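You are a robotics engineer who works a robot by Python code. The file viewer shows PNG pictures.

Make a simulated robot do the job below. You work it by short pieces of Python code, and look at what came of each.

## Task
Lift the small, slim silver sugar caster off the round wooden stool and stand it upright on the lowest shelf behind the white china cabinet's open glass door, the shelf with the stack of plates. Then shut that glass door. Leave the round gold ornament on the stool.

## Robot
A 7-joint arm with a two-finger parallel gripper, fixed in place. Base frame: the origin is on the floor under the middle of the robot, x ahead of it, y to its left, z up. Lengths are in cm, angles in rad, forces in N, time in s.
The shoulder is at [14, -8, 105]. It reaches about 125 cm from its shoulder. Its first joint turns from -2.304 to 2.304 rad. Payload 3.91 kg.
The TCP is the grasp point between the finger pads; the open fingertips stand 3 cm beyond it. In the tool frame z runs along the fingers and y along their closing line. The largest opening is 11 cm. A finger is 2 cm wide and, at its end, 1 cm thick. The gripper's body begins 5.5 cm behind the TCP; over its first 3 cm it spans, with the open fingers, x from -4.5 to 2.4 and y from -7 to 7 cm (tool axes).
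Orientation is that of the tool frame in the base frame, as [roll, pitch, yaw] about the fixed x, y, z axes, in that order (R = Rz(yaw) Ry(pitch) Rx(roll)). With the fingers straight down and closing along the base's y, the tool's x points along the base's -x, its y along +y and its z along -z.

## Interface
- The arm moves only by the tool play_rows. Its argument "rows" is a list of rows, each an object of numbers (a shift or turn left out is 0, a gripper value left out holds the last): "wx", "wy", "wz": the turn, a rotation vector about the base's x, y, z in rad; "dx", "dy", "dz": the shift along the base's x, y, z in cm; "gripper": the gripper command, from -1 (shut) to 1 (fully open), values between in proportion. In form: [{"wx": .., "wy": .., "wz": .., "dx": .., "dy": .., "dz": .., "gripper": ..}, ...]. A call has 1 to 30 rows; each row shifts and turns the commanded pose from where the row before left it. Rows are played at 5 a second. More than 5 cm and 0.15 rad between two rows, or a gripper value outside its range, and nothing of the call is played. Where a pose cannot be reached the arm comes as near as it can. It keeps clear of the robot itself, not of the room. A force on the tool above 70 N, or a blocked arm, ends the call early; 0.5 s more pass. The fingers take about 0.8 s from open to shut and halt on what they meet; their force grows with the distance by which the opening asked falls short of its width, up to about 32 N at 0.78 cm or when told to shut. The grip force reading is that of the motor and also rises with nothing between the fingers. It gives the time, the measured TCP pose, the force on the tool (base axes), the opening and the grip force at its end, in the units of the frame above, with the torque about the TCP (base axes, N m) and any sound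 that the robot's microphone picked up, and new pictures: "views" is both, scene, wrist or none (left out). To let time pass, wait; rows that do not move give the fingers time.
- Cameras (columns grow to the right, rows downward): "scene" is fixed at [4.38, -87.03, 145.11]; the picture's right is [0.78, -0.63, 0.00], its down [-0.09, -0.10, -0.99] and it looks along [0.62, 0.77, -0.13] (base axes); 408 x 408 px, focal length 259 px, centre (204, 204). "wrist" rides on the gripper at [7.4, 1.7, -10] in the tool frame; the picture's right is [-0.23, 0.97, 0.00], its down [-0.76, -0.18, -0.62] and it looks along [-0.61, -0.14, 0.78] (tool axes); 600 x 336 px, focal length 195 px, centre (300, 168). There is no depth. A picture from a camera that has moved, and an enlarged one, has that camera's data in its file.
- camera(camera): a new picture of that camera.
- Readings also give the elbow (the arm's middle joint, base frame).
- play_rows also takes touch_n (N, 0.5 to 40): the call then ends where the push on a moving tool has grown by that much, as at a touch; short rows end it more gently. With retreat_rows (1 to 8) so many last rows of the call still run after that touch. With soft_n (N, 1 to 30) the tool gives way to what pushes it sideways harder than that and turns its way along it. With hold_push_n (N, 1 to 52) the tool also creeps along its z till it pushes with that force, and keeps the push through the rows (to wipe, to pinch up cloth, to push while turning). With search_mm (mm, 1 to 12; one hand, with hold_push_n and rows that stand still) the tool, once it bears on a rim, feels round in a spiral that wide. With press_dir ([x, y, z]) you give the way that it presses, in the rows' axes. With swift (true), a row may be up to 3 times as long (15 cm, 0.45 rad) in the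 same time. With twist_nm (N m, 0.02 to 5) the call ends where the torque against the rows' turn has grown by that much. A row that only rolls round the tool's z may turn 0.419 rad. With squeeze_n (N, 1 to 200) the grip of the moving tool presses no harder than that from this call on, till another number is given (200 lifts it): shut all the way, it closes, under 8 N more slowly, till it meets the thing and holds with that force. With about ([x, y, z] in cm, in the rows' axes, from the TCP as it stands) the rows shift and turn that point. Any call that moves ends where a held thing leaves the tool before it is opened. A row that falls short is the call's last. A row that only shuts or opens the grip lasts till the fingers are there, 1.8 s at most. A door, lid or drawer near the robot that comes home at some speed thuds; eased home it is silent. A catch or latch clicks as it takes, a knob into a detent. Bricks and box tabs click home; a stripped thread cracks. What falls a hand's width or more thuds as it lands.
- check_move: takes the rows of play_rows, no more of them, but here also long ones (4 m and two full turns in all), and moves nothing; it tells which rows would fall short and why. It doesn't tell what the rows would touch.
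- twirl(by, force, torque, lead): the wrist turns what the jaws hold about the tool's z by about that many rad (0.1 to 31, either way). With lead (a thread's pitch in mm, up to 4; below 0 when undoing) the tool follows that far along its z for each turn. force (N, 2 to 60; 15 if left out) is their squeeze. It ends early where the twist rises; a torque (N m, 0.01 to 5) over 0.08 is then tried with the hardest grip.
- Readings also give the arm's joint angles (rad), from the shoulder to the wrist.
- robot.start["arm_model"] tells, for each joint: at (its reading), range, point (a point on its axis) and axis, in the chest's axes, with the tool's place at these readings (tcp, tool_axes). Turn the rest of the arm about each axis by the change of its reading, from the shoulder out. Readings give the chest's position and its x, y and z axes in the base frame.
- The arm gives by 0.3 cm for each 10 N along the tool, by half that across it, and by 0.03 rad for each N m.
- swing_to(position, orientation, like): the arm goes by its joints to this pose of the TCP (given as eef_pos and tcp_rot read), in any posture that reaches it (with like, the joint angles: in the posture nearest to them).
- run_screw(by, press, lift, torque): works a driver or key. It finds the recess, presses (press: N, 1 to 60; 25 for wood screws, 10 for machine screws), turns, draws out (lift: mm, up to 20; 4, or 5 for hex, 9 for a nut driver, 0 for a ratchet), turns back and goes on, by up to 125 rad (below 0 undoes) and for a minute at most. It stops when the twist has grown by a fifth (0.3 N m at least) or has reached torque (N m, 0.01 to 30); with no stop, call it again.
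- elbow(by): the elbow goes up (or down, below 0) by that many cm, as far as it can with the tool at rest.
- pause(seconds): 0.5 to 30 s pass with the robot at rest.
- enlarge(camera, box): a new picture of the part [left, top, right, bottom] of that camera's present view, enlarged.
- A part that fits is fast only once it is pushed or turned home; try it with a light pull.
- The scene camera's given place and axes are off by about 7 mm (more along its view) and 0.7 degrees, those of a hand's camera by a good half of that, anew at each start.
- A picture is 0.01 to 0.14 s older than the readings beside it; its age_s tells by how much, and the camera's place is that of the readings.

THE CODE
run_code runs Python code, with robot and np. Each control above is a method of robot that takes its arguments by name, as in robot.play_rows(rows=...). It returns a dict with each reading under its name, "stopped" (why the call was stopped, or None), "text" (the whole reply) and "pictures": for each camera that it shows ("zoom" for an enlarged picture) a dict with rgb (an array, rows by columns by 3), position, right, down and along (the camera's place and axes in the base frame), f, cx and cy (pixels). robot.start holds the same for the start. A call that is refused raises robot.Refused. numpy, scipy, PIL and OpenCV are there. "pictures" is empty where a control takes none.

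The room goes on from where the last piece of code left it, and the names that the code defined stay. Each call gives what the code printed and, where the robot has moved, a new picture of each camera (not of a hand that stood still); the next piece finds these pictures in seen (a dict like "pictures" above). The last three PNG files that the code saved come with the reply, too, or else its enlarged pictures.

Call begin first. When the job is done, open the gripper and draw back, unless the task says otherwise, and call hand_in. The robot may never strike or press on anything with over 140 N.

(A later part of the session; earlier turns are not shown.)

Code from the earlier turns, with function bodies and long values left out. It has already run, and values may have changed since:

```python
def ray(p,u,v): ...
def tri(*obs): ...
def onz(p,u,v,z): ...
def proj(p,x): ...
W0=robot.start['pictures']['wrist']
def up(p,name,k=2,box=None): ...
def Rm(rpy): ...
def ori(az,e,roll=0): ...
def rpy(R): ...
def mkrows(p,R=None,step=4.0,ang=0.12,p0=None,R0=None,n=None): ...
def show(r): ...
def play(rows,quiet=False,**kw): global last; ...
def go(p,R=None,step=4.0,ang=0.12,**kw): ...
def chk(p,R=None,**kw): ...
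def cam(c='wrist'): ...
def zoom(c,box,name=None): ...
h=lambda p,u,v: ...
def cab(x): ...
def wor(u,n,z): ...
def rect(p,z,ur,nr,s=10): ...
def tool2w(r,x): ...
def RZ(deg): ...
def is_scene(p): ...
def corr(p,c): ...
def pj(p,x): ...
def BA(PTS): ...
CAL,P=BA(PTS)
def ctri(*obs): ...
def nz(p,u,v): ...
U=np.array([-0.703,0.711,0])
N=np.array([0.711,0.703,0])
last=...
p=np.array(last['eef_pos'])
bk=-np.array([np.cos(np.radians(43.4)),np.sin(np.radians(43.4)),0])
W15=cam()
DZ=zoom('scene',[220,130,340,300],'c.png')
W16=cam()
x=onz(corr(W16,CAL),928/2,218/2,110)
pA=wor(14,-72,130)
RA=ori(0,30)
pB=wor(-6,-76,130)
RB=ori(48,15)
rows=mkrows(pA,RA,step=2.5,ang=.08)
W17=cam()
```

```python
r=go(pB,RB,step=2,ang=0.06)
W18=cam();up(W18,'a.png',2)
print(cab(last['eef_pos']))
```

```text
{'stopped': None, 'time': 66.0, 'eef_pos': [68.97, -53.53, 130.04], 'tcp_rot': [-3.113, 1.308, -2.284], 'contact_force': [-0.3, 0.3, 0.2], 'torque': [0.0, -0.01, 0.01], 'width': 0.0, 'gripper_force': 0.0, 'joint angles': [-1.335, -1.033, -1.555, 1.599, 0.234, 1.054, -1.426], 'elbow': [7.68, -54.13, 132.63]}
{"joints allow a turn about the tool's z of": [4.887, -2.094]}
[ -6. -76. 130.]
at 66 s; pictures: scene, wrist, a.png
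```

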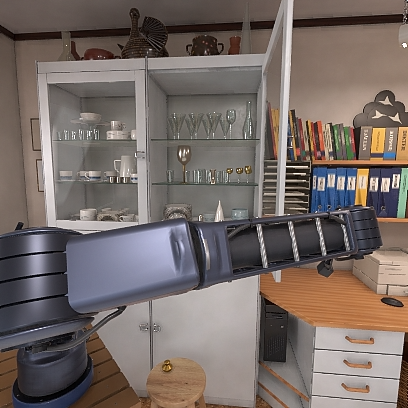

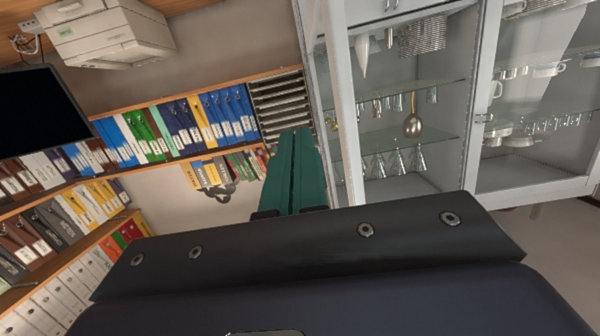

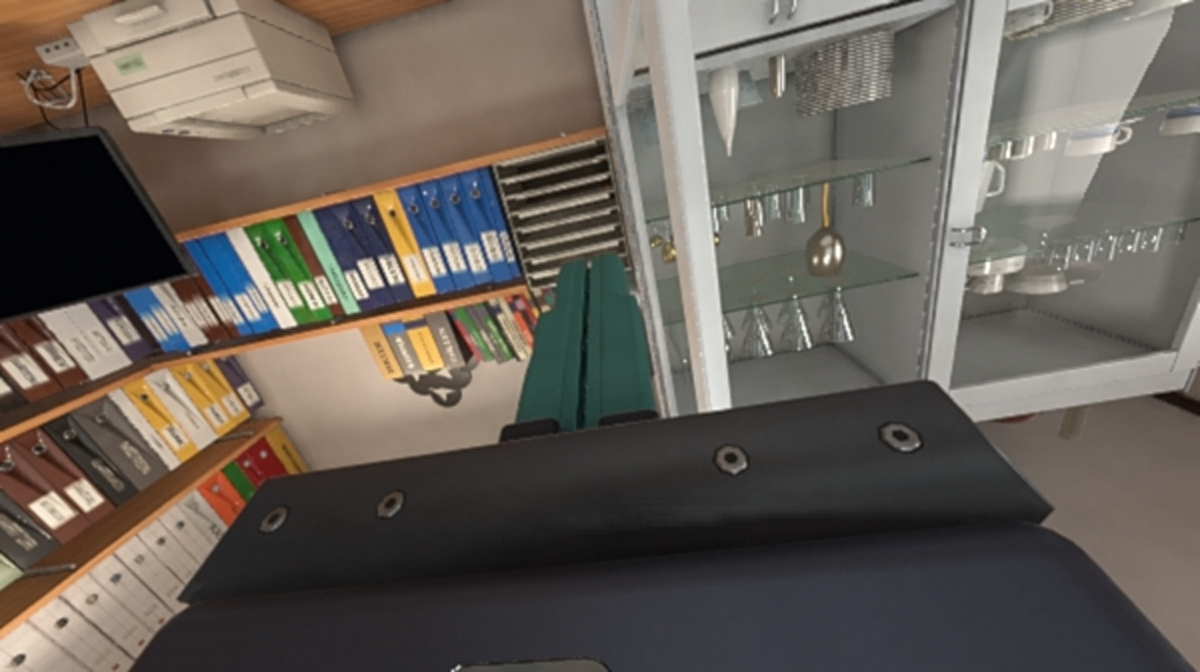

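```python
r=robot.elbow(by=15);last=r;show(r)
def tipTCP(tip,R): return np.array(tip)-R[:,2]*3.0
R0=ori(52,15)
pC=tipTCP(wor(-4.5,-60,129),R0);print(pC,cab(pC))
r=go(pC,R0,step=1.5,touch_n=4)
W19=cam();up(W19,'a.png',2)
```

```text
{'stopped': None, 'time': 67.9, 'eef_pos': [68.95, -53.56, 130.03], 'tcp_rot': [-3.113, 1.309, -2.284], 'contact_force': [0.0, 0.1, 0.1], 'torque': [0.03, 0.01, 0.0], 'width': 0.0, 'gripper_force': 0.1, 'joint angles': [-1.491, -0.616, -2.128, 1.599, 0.838, 1.295, -1.859], 'elbow': [15.07, -41.51, 147.85]}
[ 77.51945004 -43.51297981 129.77645714] [ -4.9 -62.9 129.8]
{'stopped': None, 'time': 73.7, 'eef_pos': [77.55, -43.28, 129.7], 'tcp_rot': [3.13, 1.309, -2.243], 'contact_force': [0.0, 0.2, -0.8], 'torque': [-0.02, -0.01, -0.01], 'width': 0.0, 'gripper_force': 0.0, 'joint angles': [-1.646, -0.62, -2.093, 1.621, 0.853, 1.183, -1.833], 'elbow': [20.61, -40.55, 147.55]}
{"joints allow a turn about the tool's z of": [4.887, -2.094]}
at 74 s; pictures: scene, wrist, a.png
```

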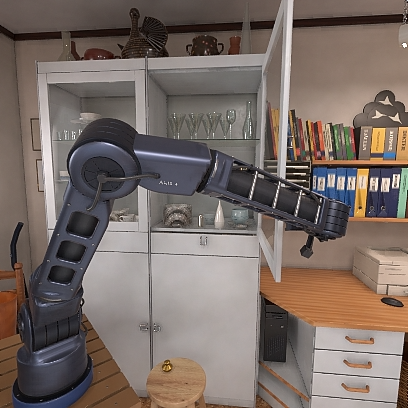

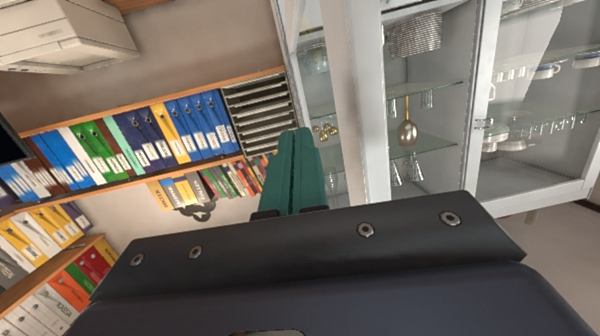

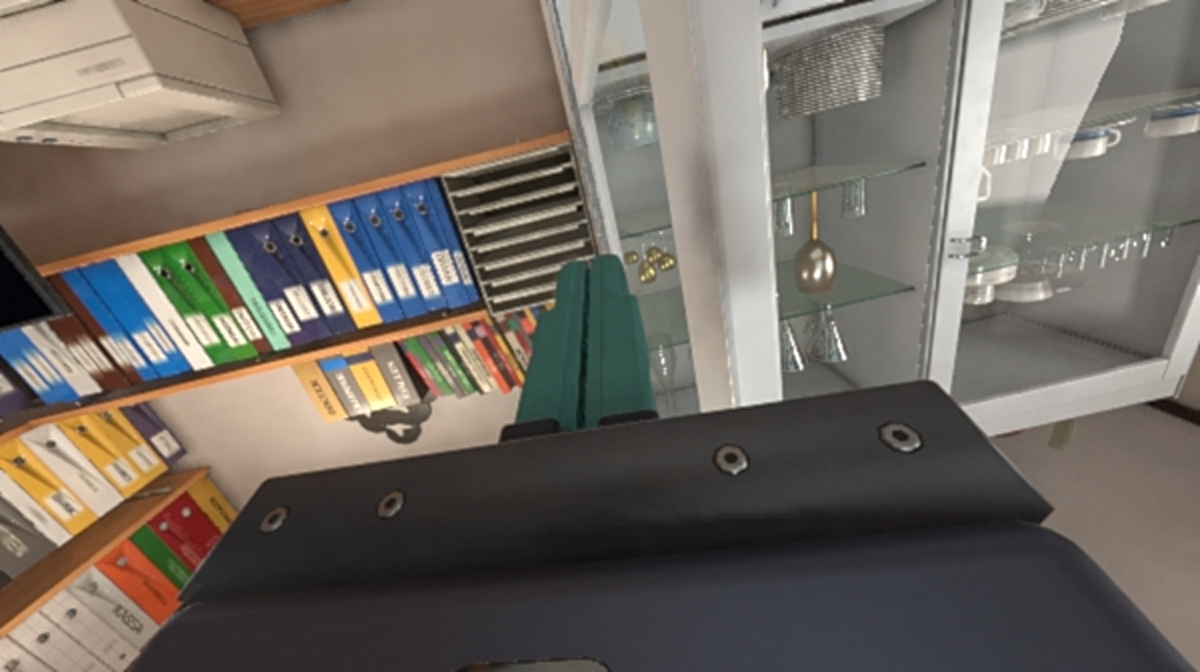

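```python
def arcpose(phi,r=60.2,z=129):
    a=np.radians(phi)
    az=np.interp(phi,[-5,0,45,90],[52,52,35,38]);e=np.interp(phi,[0,40,90],[15,25,20])
    R=ori(az,e)
    return tipTCP(wor(r*np.sin(a),-r*np.cos(a),z),R),R
def arcrows(phis):
    p0=np.array(last['eef_pos'],float);R0=Rm(last['tcp_rot']);rows=[]
    for ph in phis:
        p,R=arcpose(ph);rows+=mkrows(p,R,p0=p0,R0=R0,n=1);p0,R0=p,R
    return rows
print(robot.check_move(rows=arcrows(np.linspace(-1,90,29)))['text'])
r=play(arcrows(np.arange(-3.5,15.1,0.75)),touch_n=12)
W20=cam();up(W20,'a.png',2)
```

```text
every row is in reach
{'stopped': None, 'time': 82.1, 'eef_pos': [64.78, -28.53, 129.87], 'tcp_rot': [3.138, 1.247, -2.331], 'contact_force': [1.2, -0.6, 1.2], 'torque': [-0.01, -0.03, 0.02], 'width': 0.0, 'gripper_force': 0.0, 'joint angles': [-1.145, -0.12, -1.817, 2.098, 1.229, 1.272, -2.065], 'elbow': [15.1, -16.78, 158.41]}
{"joints allow a turn about the tool's z of": [5.061, -2.618]}
at 82 s; pictures: scene, wrist, a.png
```

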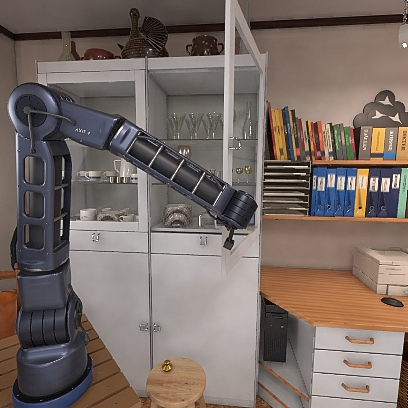

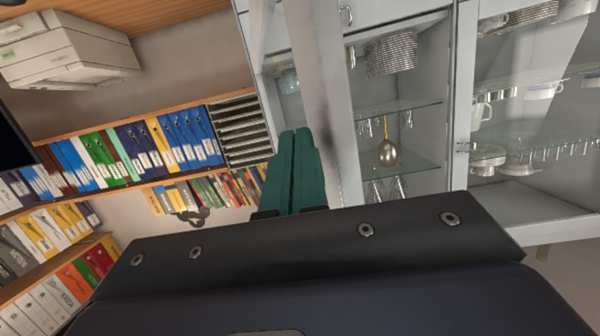

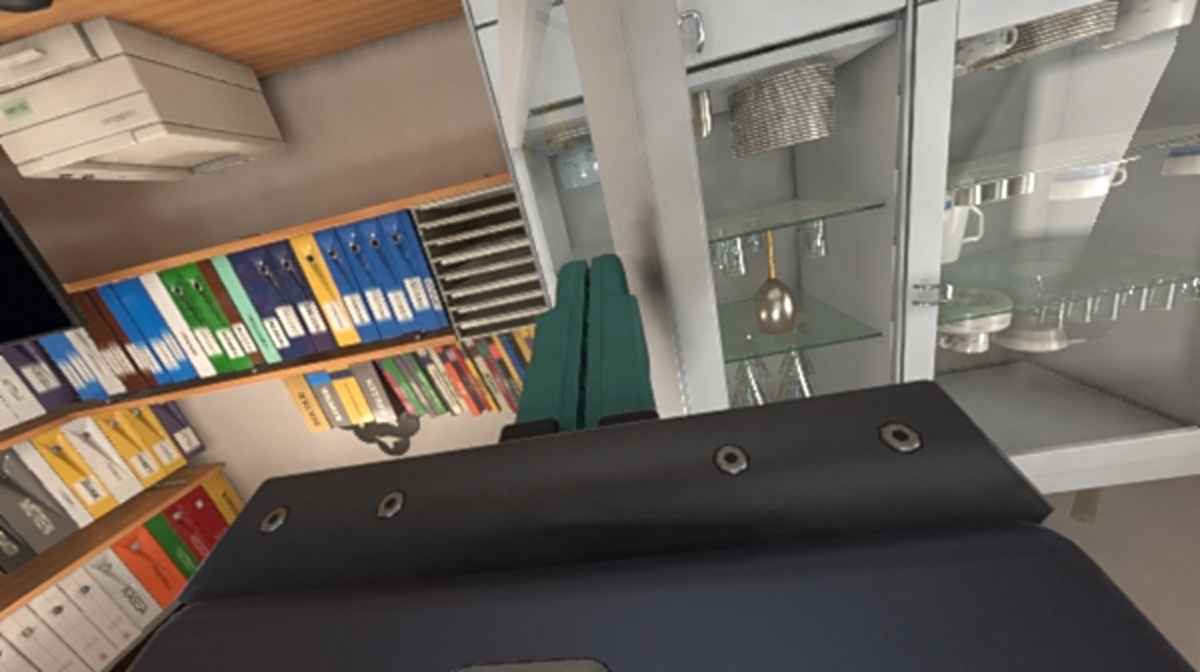

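```python
r=play(arcrows(np.arange(15.5,45.1,1.0)),touch_n=12)
W21=cam();up(W21,'a.png',2)
```

```text
{'stopped': None, 'time': 95.6, 'eef_pos': [56.16, 2.62, 130.31], 'tcp_rot': [-3.137, 1.141, -2.522], 'contact_force': [0.2, -0.2, -0.7], 'torque': [-0.02, -0.01, -0.01], 'width': 0.0, 'gripper_force': 0.0, 'joint angles': [-1.611, 0.97, -2.381, 2.466, 1.737, 1.66, -1.688], 'elbow': [15.48, 34.59, 138.18]}
{"joints allow a turn about the tool's z of": [4.712, -1.396]}
at 96 s; pictures: scene, wrist, a.png
```

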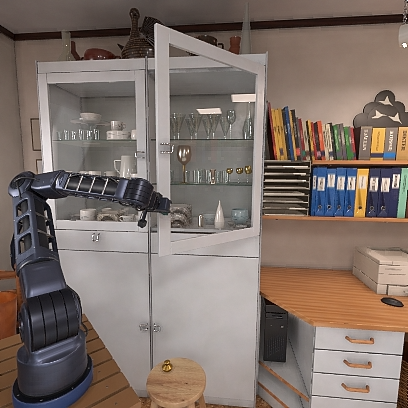

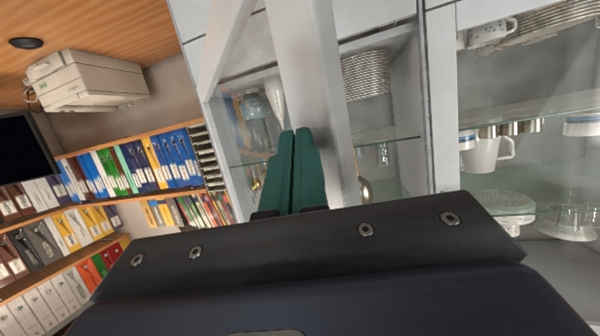

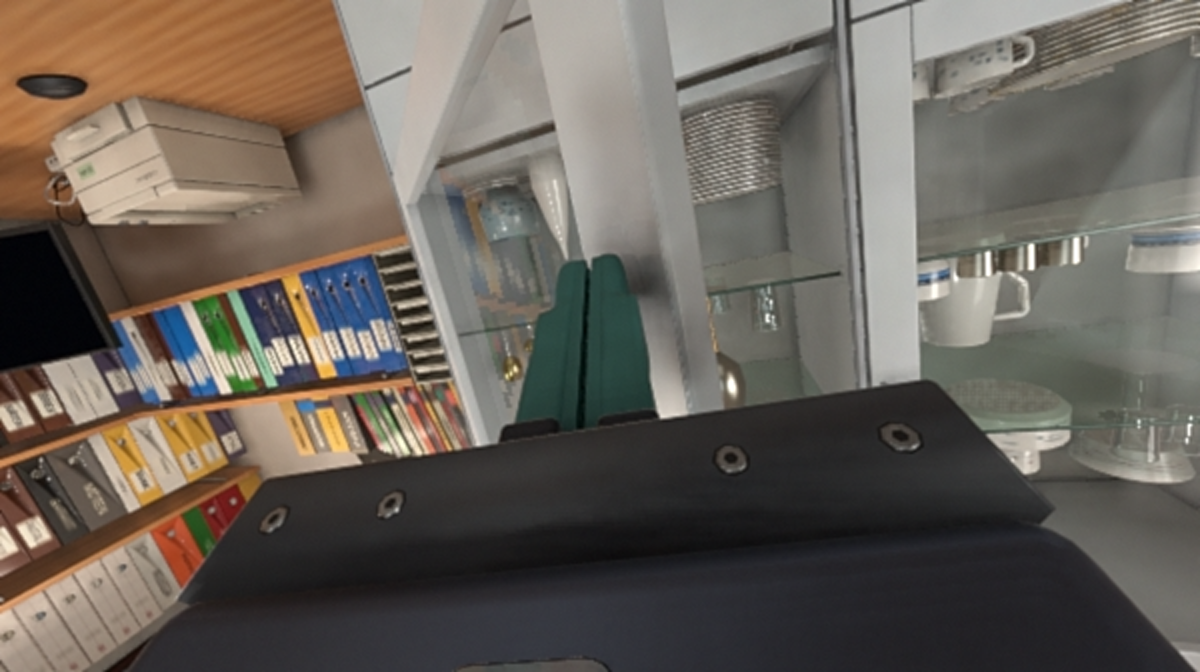

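```python
r=robot.elbow(by=12);last=r;show(r)
print(robot.check_move(rows=arcrows(np.linspace(46,90,29)))['text'])
r=play(arcrows(np.arange(46,58.1,1.0)),touch_n=12);print(cab(last['elbow']))
if not r['stopped'] and cab(last['elbow'])[1]<-30 and last['elbow'][2]>125:
    r=play(arcrows(np.arange(59,70.1,1.0)),touch_n=12);print(cab(last['elbow']))
W22=cam();up(W22,'a.png',2)
```

```text
{'stopped': None, 'time': 97.5, 'eef_pos': [56.16, 2.62, 130.32], 'tcp_rot': [-3.137, 1.138, -2.521], 'contact_force': [0.0, 0.4, 0.1], 'torque': [0.01, 0.02, 0.0], 'width': 0.0, 'gripper_force': 0.1, 'joint angles': [-2.117, 0.656, -2.513, 2.466, 1.614, 1.152, -1.742], 'elbow': [0.43, 19.09, 150.04]}
every row is in reach
{'stopped': None, 'time': 103.8, 'eef_pos': [58.15, 16.28, 130.15], 'tcp_rot': [3.14, 1.167, -2.52], 'contact_force': [0.6, 0.2, 0.7], 'torque': [0.0, -0.01, -0.01], 'width': 0.0, 'gripper_force': 0.0, 'joint angles': [-1.955, 0.967, -2.262, 2.409, 1.862, 1.265, -1.517], 'elbow': [1.35, 33.24, 138.18]}
{"joints allow a turn about the tool's z of": [4.538, -1.571]}
[103.3 -63.1 138.2]
{'stopped': None, 'time': 109.3, 'eef_pos': [62.16, 28.4, 130.28], 'tcp_rot': [3.127, 1.185, -2.514], 'contact_force': [0.1, -0.4, 0.3], 'torque': [0.03, 0.0, -0.01], 'width': 0.0, 'gripper_force': 0.0, 'joint angles': [-1.948, 1.047, -2.089, 2.258, 1.99, 1.145, -1.361], 'elbow': [1.15, 36.05, 133.87]}
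{"joints allow a turn about the tool's z of": [4.538, -2.094]}
[105.4 -61.2 133.9]
at 109 s; pictures: scene, wrist, a.png
```

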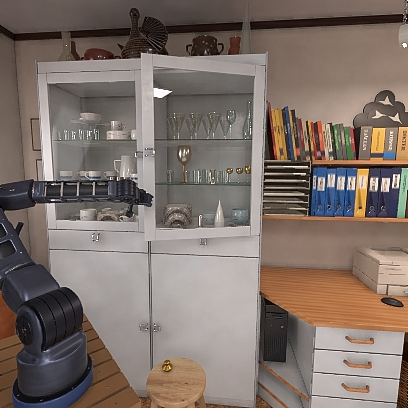

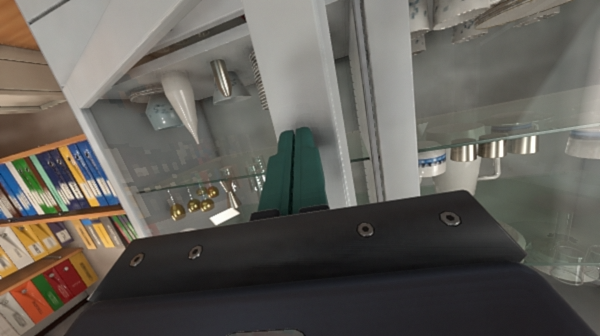

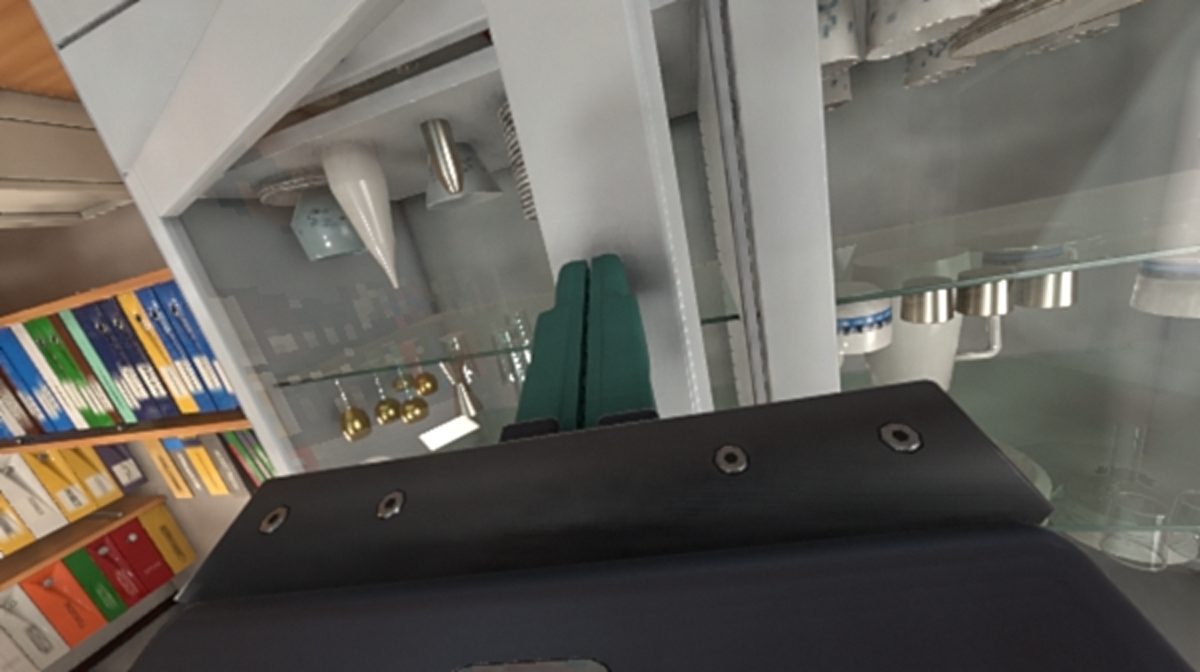

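```python
r=play(arcrows(np.arange(71,84.1,1.0)),touch_n=10);print(cab(last['elbow']))
if not r['stopped']:
    r=play(arcrows(np.arange(84.25,91.3,0.25)),touch_n=5);print(r['text'])
print('tip',cab(tool2w(last,[0,0,3])))
W23=cam();up(W23,'a.png',2)
zoom('scene',[100,50,280,250],'b.png')
```

```text
{'stopped': None, 'time': 115.8, 'eef_pos': [70.09, 40.67, 130.05], 'tcp_rot': [-3.134, 1.209, -2.478], 'contact_force': [0.2, 0.5, 0.6], 'torque': [0.01, -0.01, 0.0], 'width': 0.0, 'gripper_force': 0.1, 'joint angles': [-1.829, 1.091, -1.901, 2.004, 2.093, 1.009, -1.246], 'elbow': [6.08, 38.89, 131.16]}
{"joints allow a turn about the tool's z of": [5.76, -2.443]}
[103.9 -55.7 131.2]
{'stopped': "stopped in row 24: the force on the tool changed by as much as was asked; the commanded pose now lies on the row's line, as far along as the tool got", 'time': 121.2, 'eef_pos': [73.97, 44.83, 130.22], 'tcp_rot': [3.138, 1.226, -2.482], 'contact_force': [-0.7, -0.3, -0.4], 'torque': [0.02, -0.02, 0.0], 'width': 0.0, 'gripper_force': 0.1, 'joint angles': [-1.756, 1.107, -1.84, 1.888, 2.126, 0.969, -1.203], 'elbow': [9.03, 39.64, 130.12]}
{"joints allow a turn about the tool's z of": [5.76, -2.443], 'heard': 'click', 'stopped in row 24': "the force on the tool changed by as much as was asked; the commanded pose now lies on the row's line, as far along as the tool got"}
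time: 121.2
eef_pos: [73.97, 44.83, 130.22]
tcp_rot: [3.138, 1.226, -2.482]
contact_force: [-0.7, -0.3, -0.4]
torque: [0.02, -0.02, 0.0]
width: 0.0
gripper_force: 0.1
joint angles: [-1.756, 1.107, -1.84, 1.888, 2.126, 0.969, -1.203]
elbow: [9.03, 39.64, 130.12]
joints allow a turn about the tool's z of: [5.76, -2.443]
chest position: [13.98, -0.11, 105.34]
chest axes: [[1.0, 0.0, 0.0], [0.0, 1.0, 0.0], [0.0, 0.0, 1.0]]
heard: click
stopped in row 24: the force on the tool changed by as much as was asked; the commanded pose now lies on the row's line, as far along as the tool got
tip [ 60.1  -0.5 129.2]
at 121 s; pictures: scene, wrist, a.png, b.png
```

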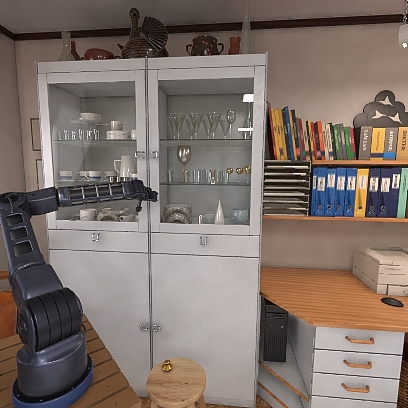

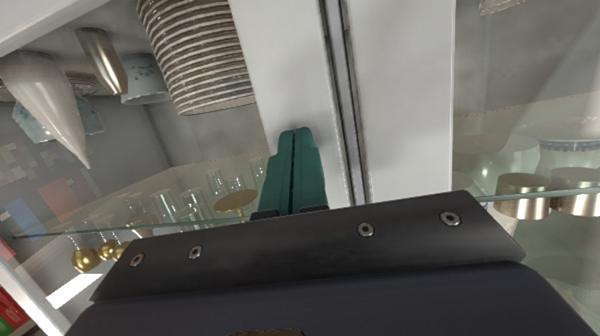

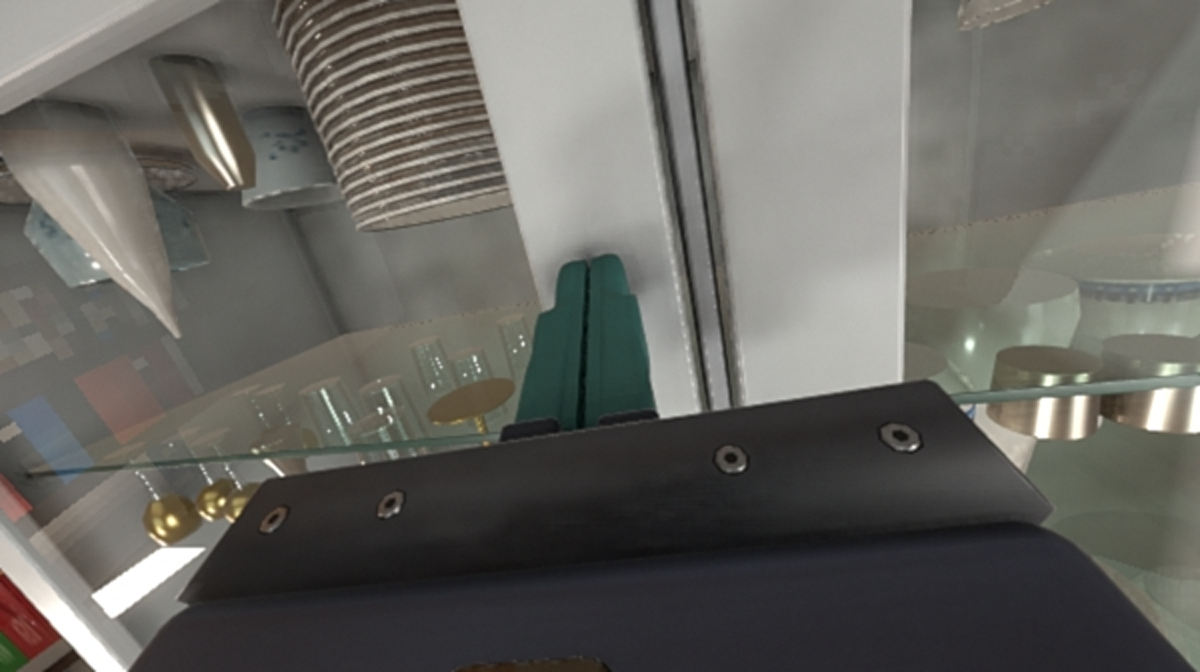

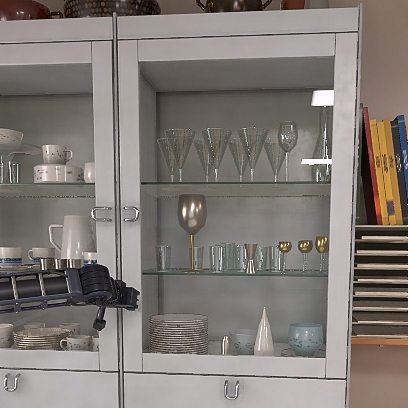

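```python
r=play([dict(dx=float(N[0]*.1),dy=float(N[1]*.1))]*8,touch_n=8)
print('tip',cab(tool2w(last,[0,0,3])))
p=np.array(last['eef_pos'])
r=go(p-N*4,step=1)
pE=p-N*14-U*14+[0,0,2]
chk(pE,ori(35,35))
r=go(pE,ori(35,35),step=2,ang=0.05)
r=play([dict(gripper=1),dict(),dict()])
r=robot.pause(seconds=3);last=r
W24=cam();up(W24,'a.png',2)
zoom('scene',[135,150,275,290],'b.png')
SS2=zoom('scene',[140,338,210,408],'c.png')
```

```text
{'stopped': "stopped in row 5: the force on the tool changed by as much as was asked; the commanded pose now lies on the row's line, as far along as the tool got", 'time': 122.6, 'eef_pos': [73.95, 44.84, 130.18], 'tcp_rot': [3.138, 1.224, -2.482], 'contact_force': [-1.1, -1.8, -1.4], 'torque': [-0.03, 0.0, 0.05], 'width': 0.01, 'gripper_force': 0.2, 'joint angles': [-1.756, 1.107, -1.84, 1.888, 2.124, 0.969, -1.203], 'elbow': [9.03, 39.64, 130.12]}
{"joints allow a turn about the tool's z of": [5.585, -2.443], 'stopped in row 5': "the force on the tool changed by as much as was asked; the commanded pose now lies on the row's line, as far along as the tool got"}
tip [ 60.1  -0.5 129.2]
{'stopped': None, 'time': 124.0, 'eef_pos': [71.01, 41.7, 130.22], 'tcp_rot': [3.136, 1.226, -2.484], 'contact_force': [-0.3, 0.5, -0.9], 'torque': [0.0, 0.01, -0.03], 'width': 0.0, 'gripper_force': 0.1, 'joint angles': [-1.812, 1.093, -1.88, 1.976, 2.119, 0.993, -1.244], 'elbow': [6.6, 38.55, 131.02]}
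{"joints allow a turn about the tool's z of": [5.76, -2.443]}
every row is in reach
{'stopped': None, 'time': 126.3, 'eef_pos': [73.66, 25.19, 132.11], 'tcp_rot': [-3.132, 0.968, -2.521], 'contact_force': [1.4, -0.5, 0.6], 'torque': [0.03, -0.01, -0.01], 'width': 0.0, 'gripper_force': 0.1, 'joint angles': [-1.669, 0.937, -1.962, 1.986, 1.735, 1.194, -1.243], 'elbow': [13.86, 34.85, 138.42]}
{"joints allow a turn about the tool's z of": [4.189, -1.745]}
{'stopped': None, 'time': 127.8, 'eef_pos': [73.68, 25.2, 132.15], 'tcp_rot': [-3.138, 0.965, -2.525], 'contact_force': [-0.5, 1.0, 0.8], 'torque': [0.01, 0.01, -0.01], 'width': 10.96, 'gripper_force': 0.0, 'joint angles': [-1.667, 0.935, -1.96, 1.984, 1.731, 1.194, -1.239], 'elbow': [13.97, 34.7, 138.43]}
{'mean force': [-0.18, 0.08, 0.02], "joints allow a turn about the tool's z of": [4.189, -1.745]}
at 131 s; pictures: scene, wrist, a.png, b.png, c.png
```

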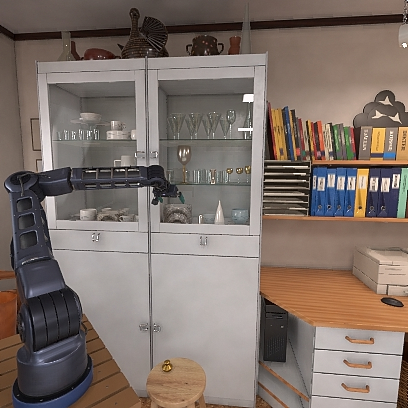

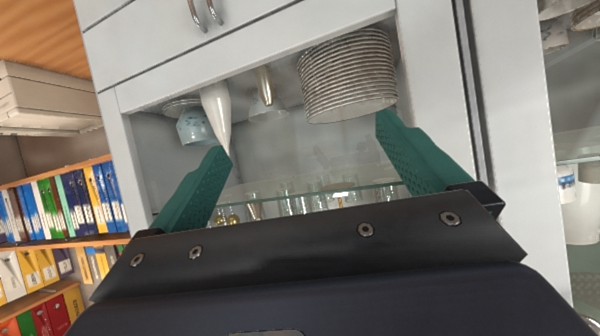

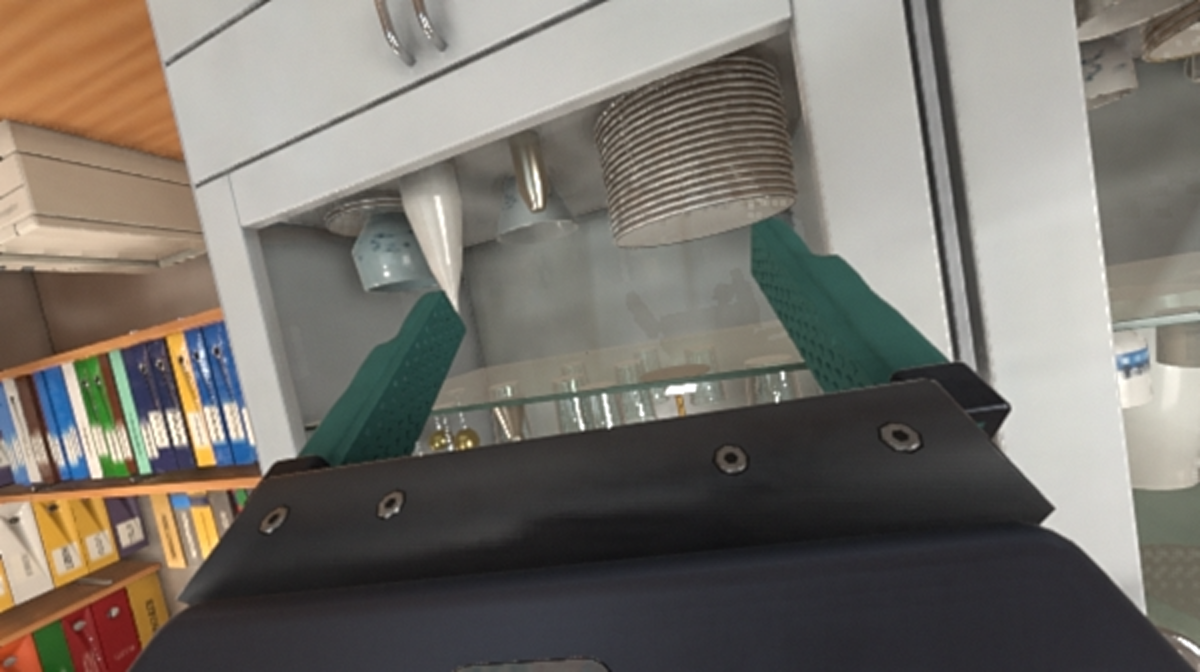

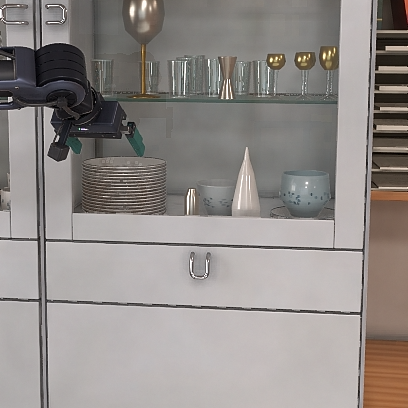

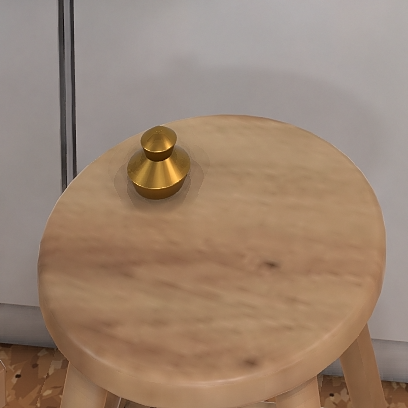

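Request:
hand_in()

```text
Handed in.
```

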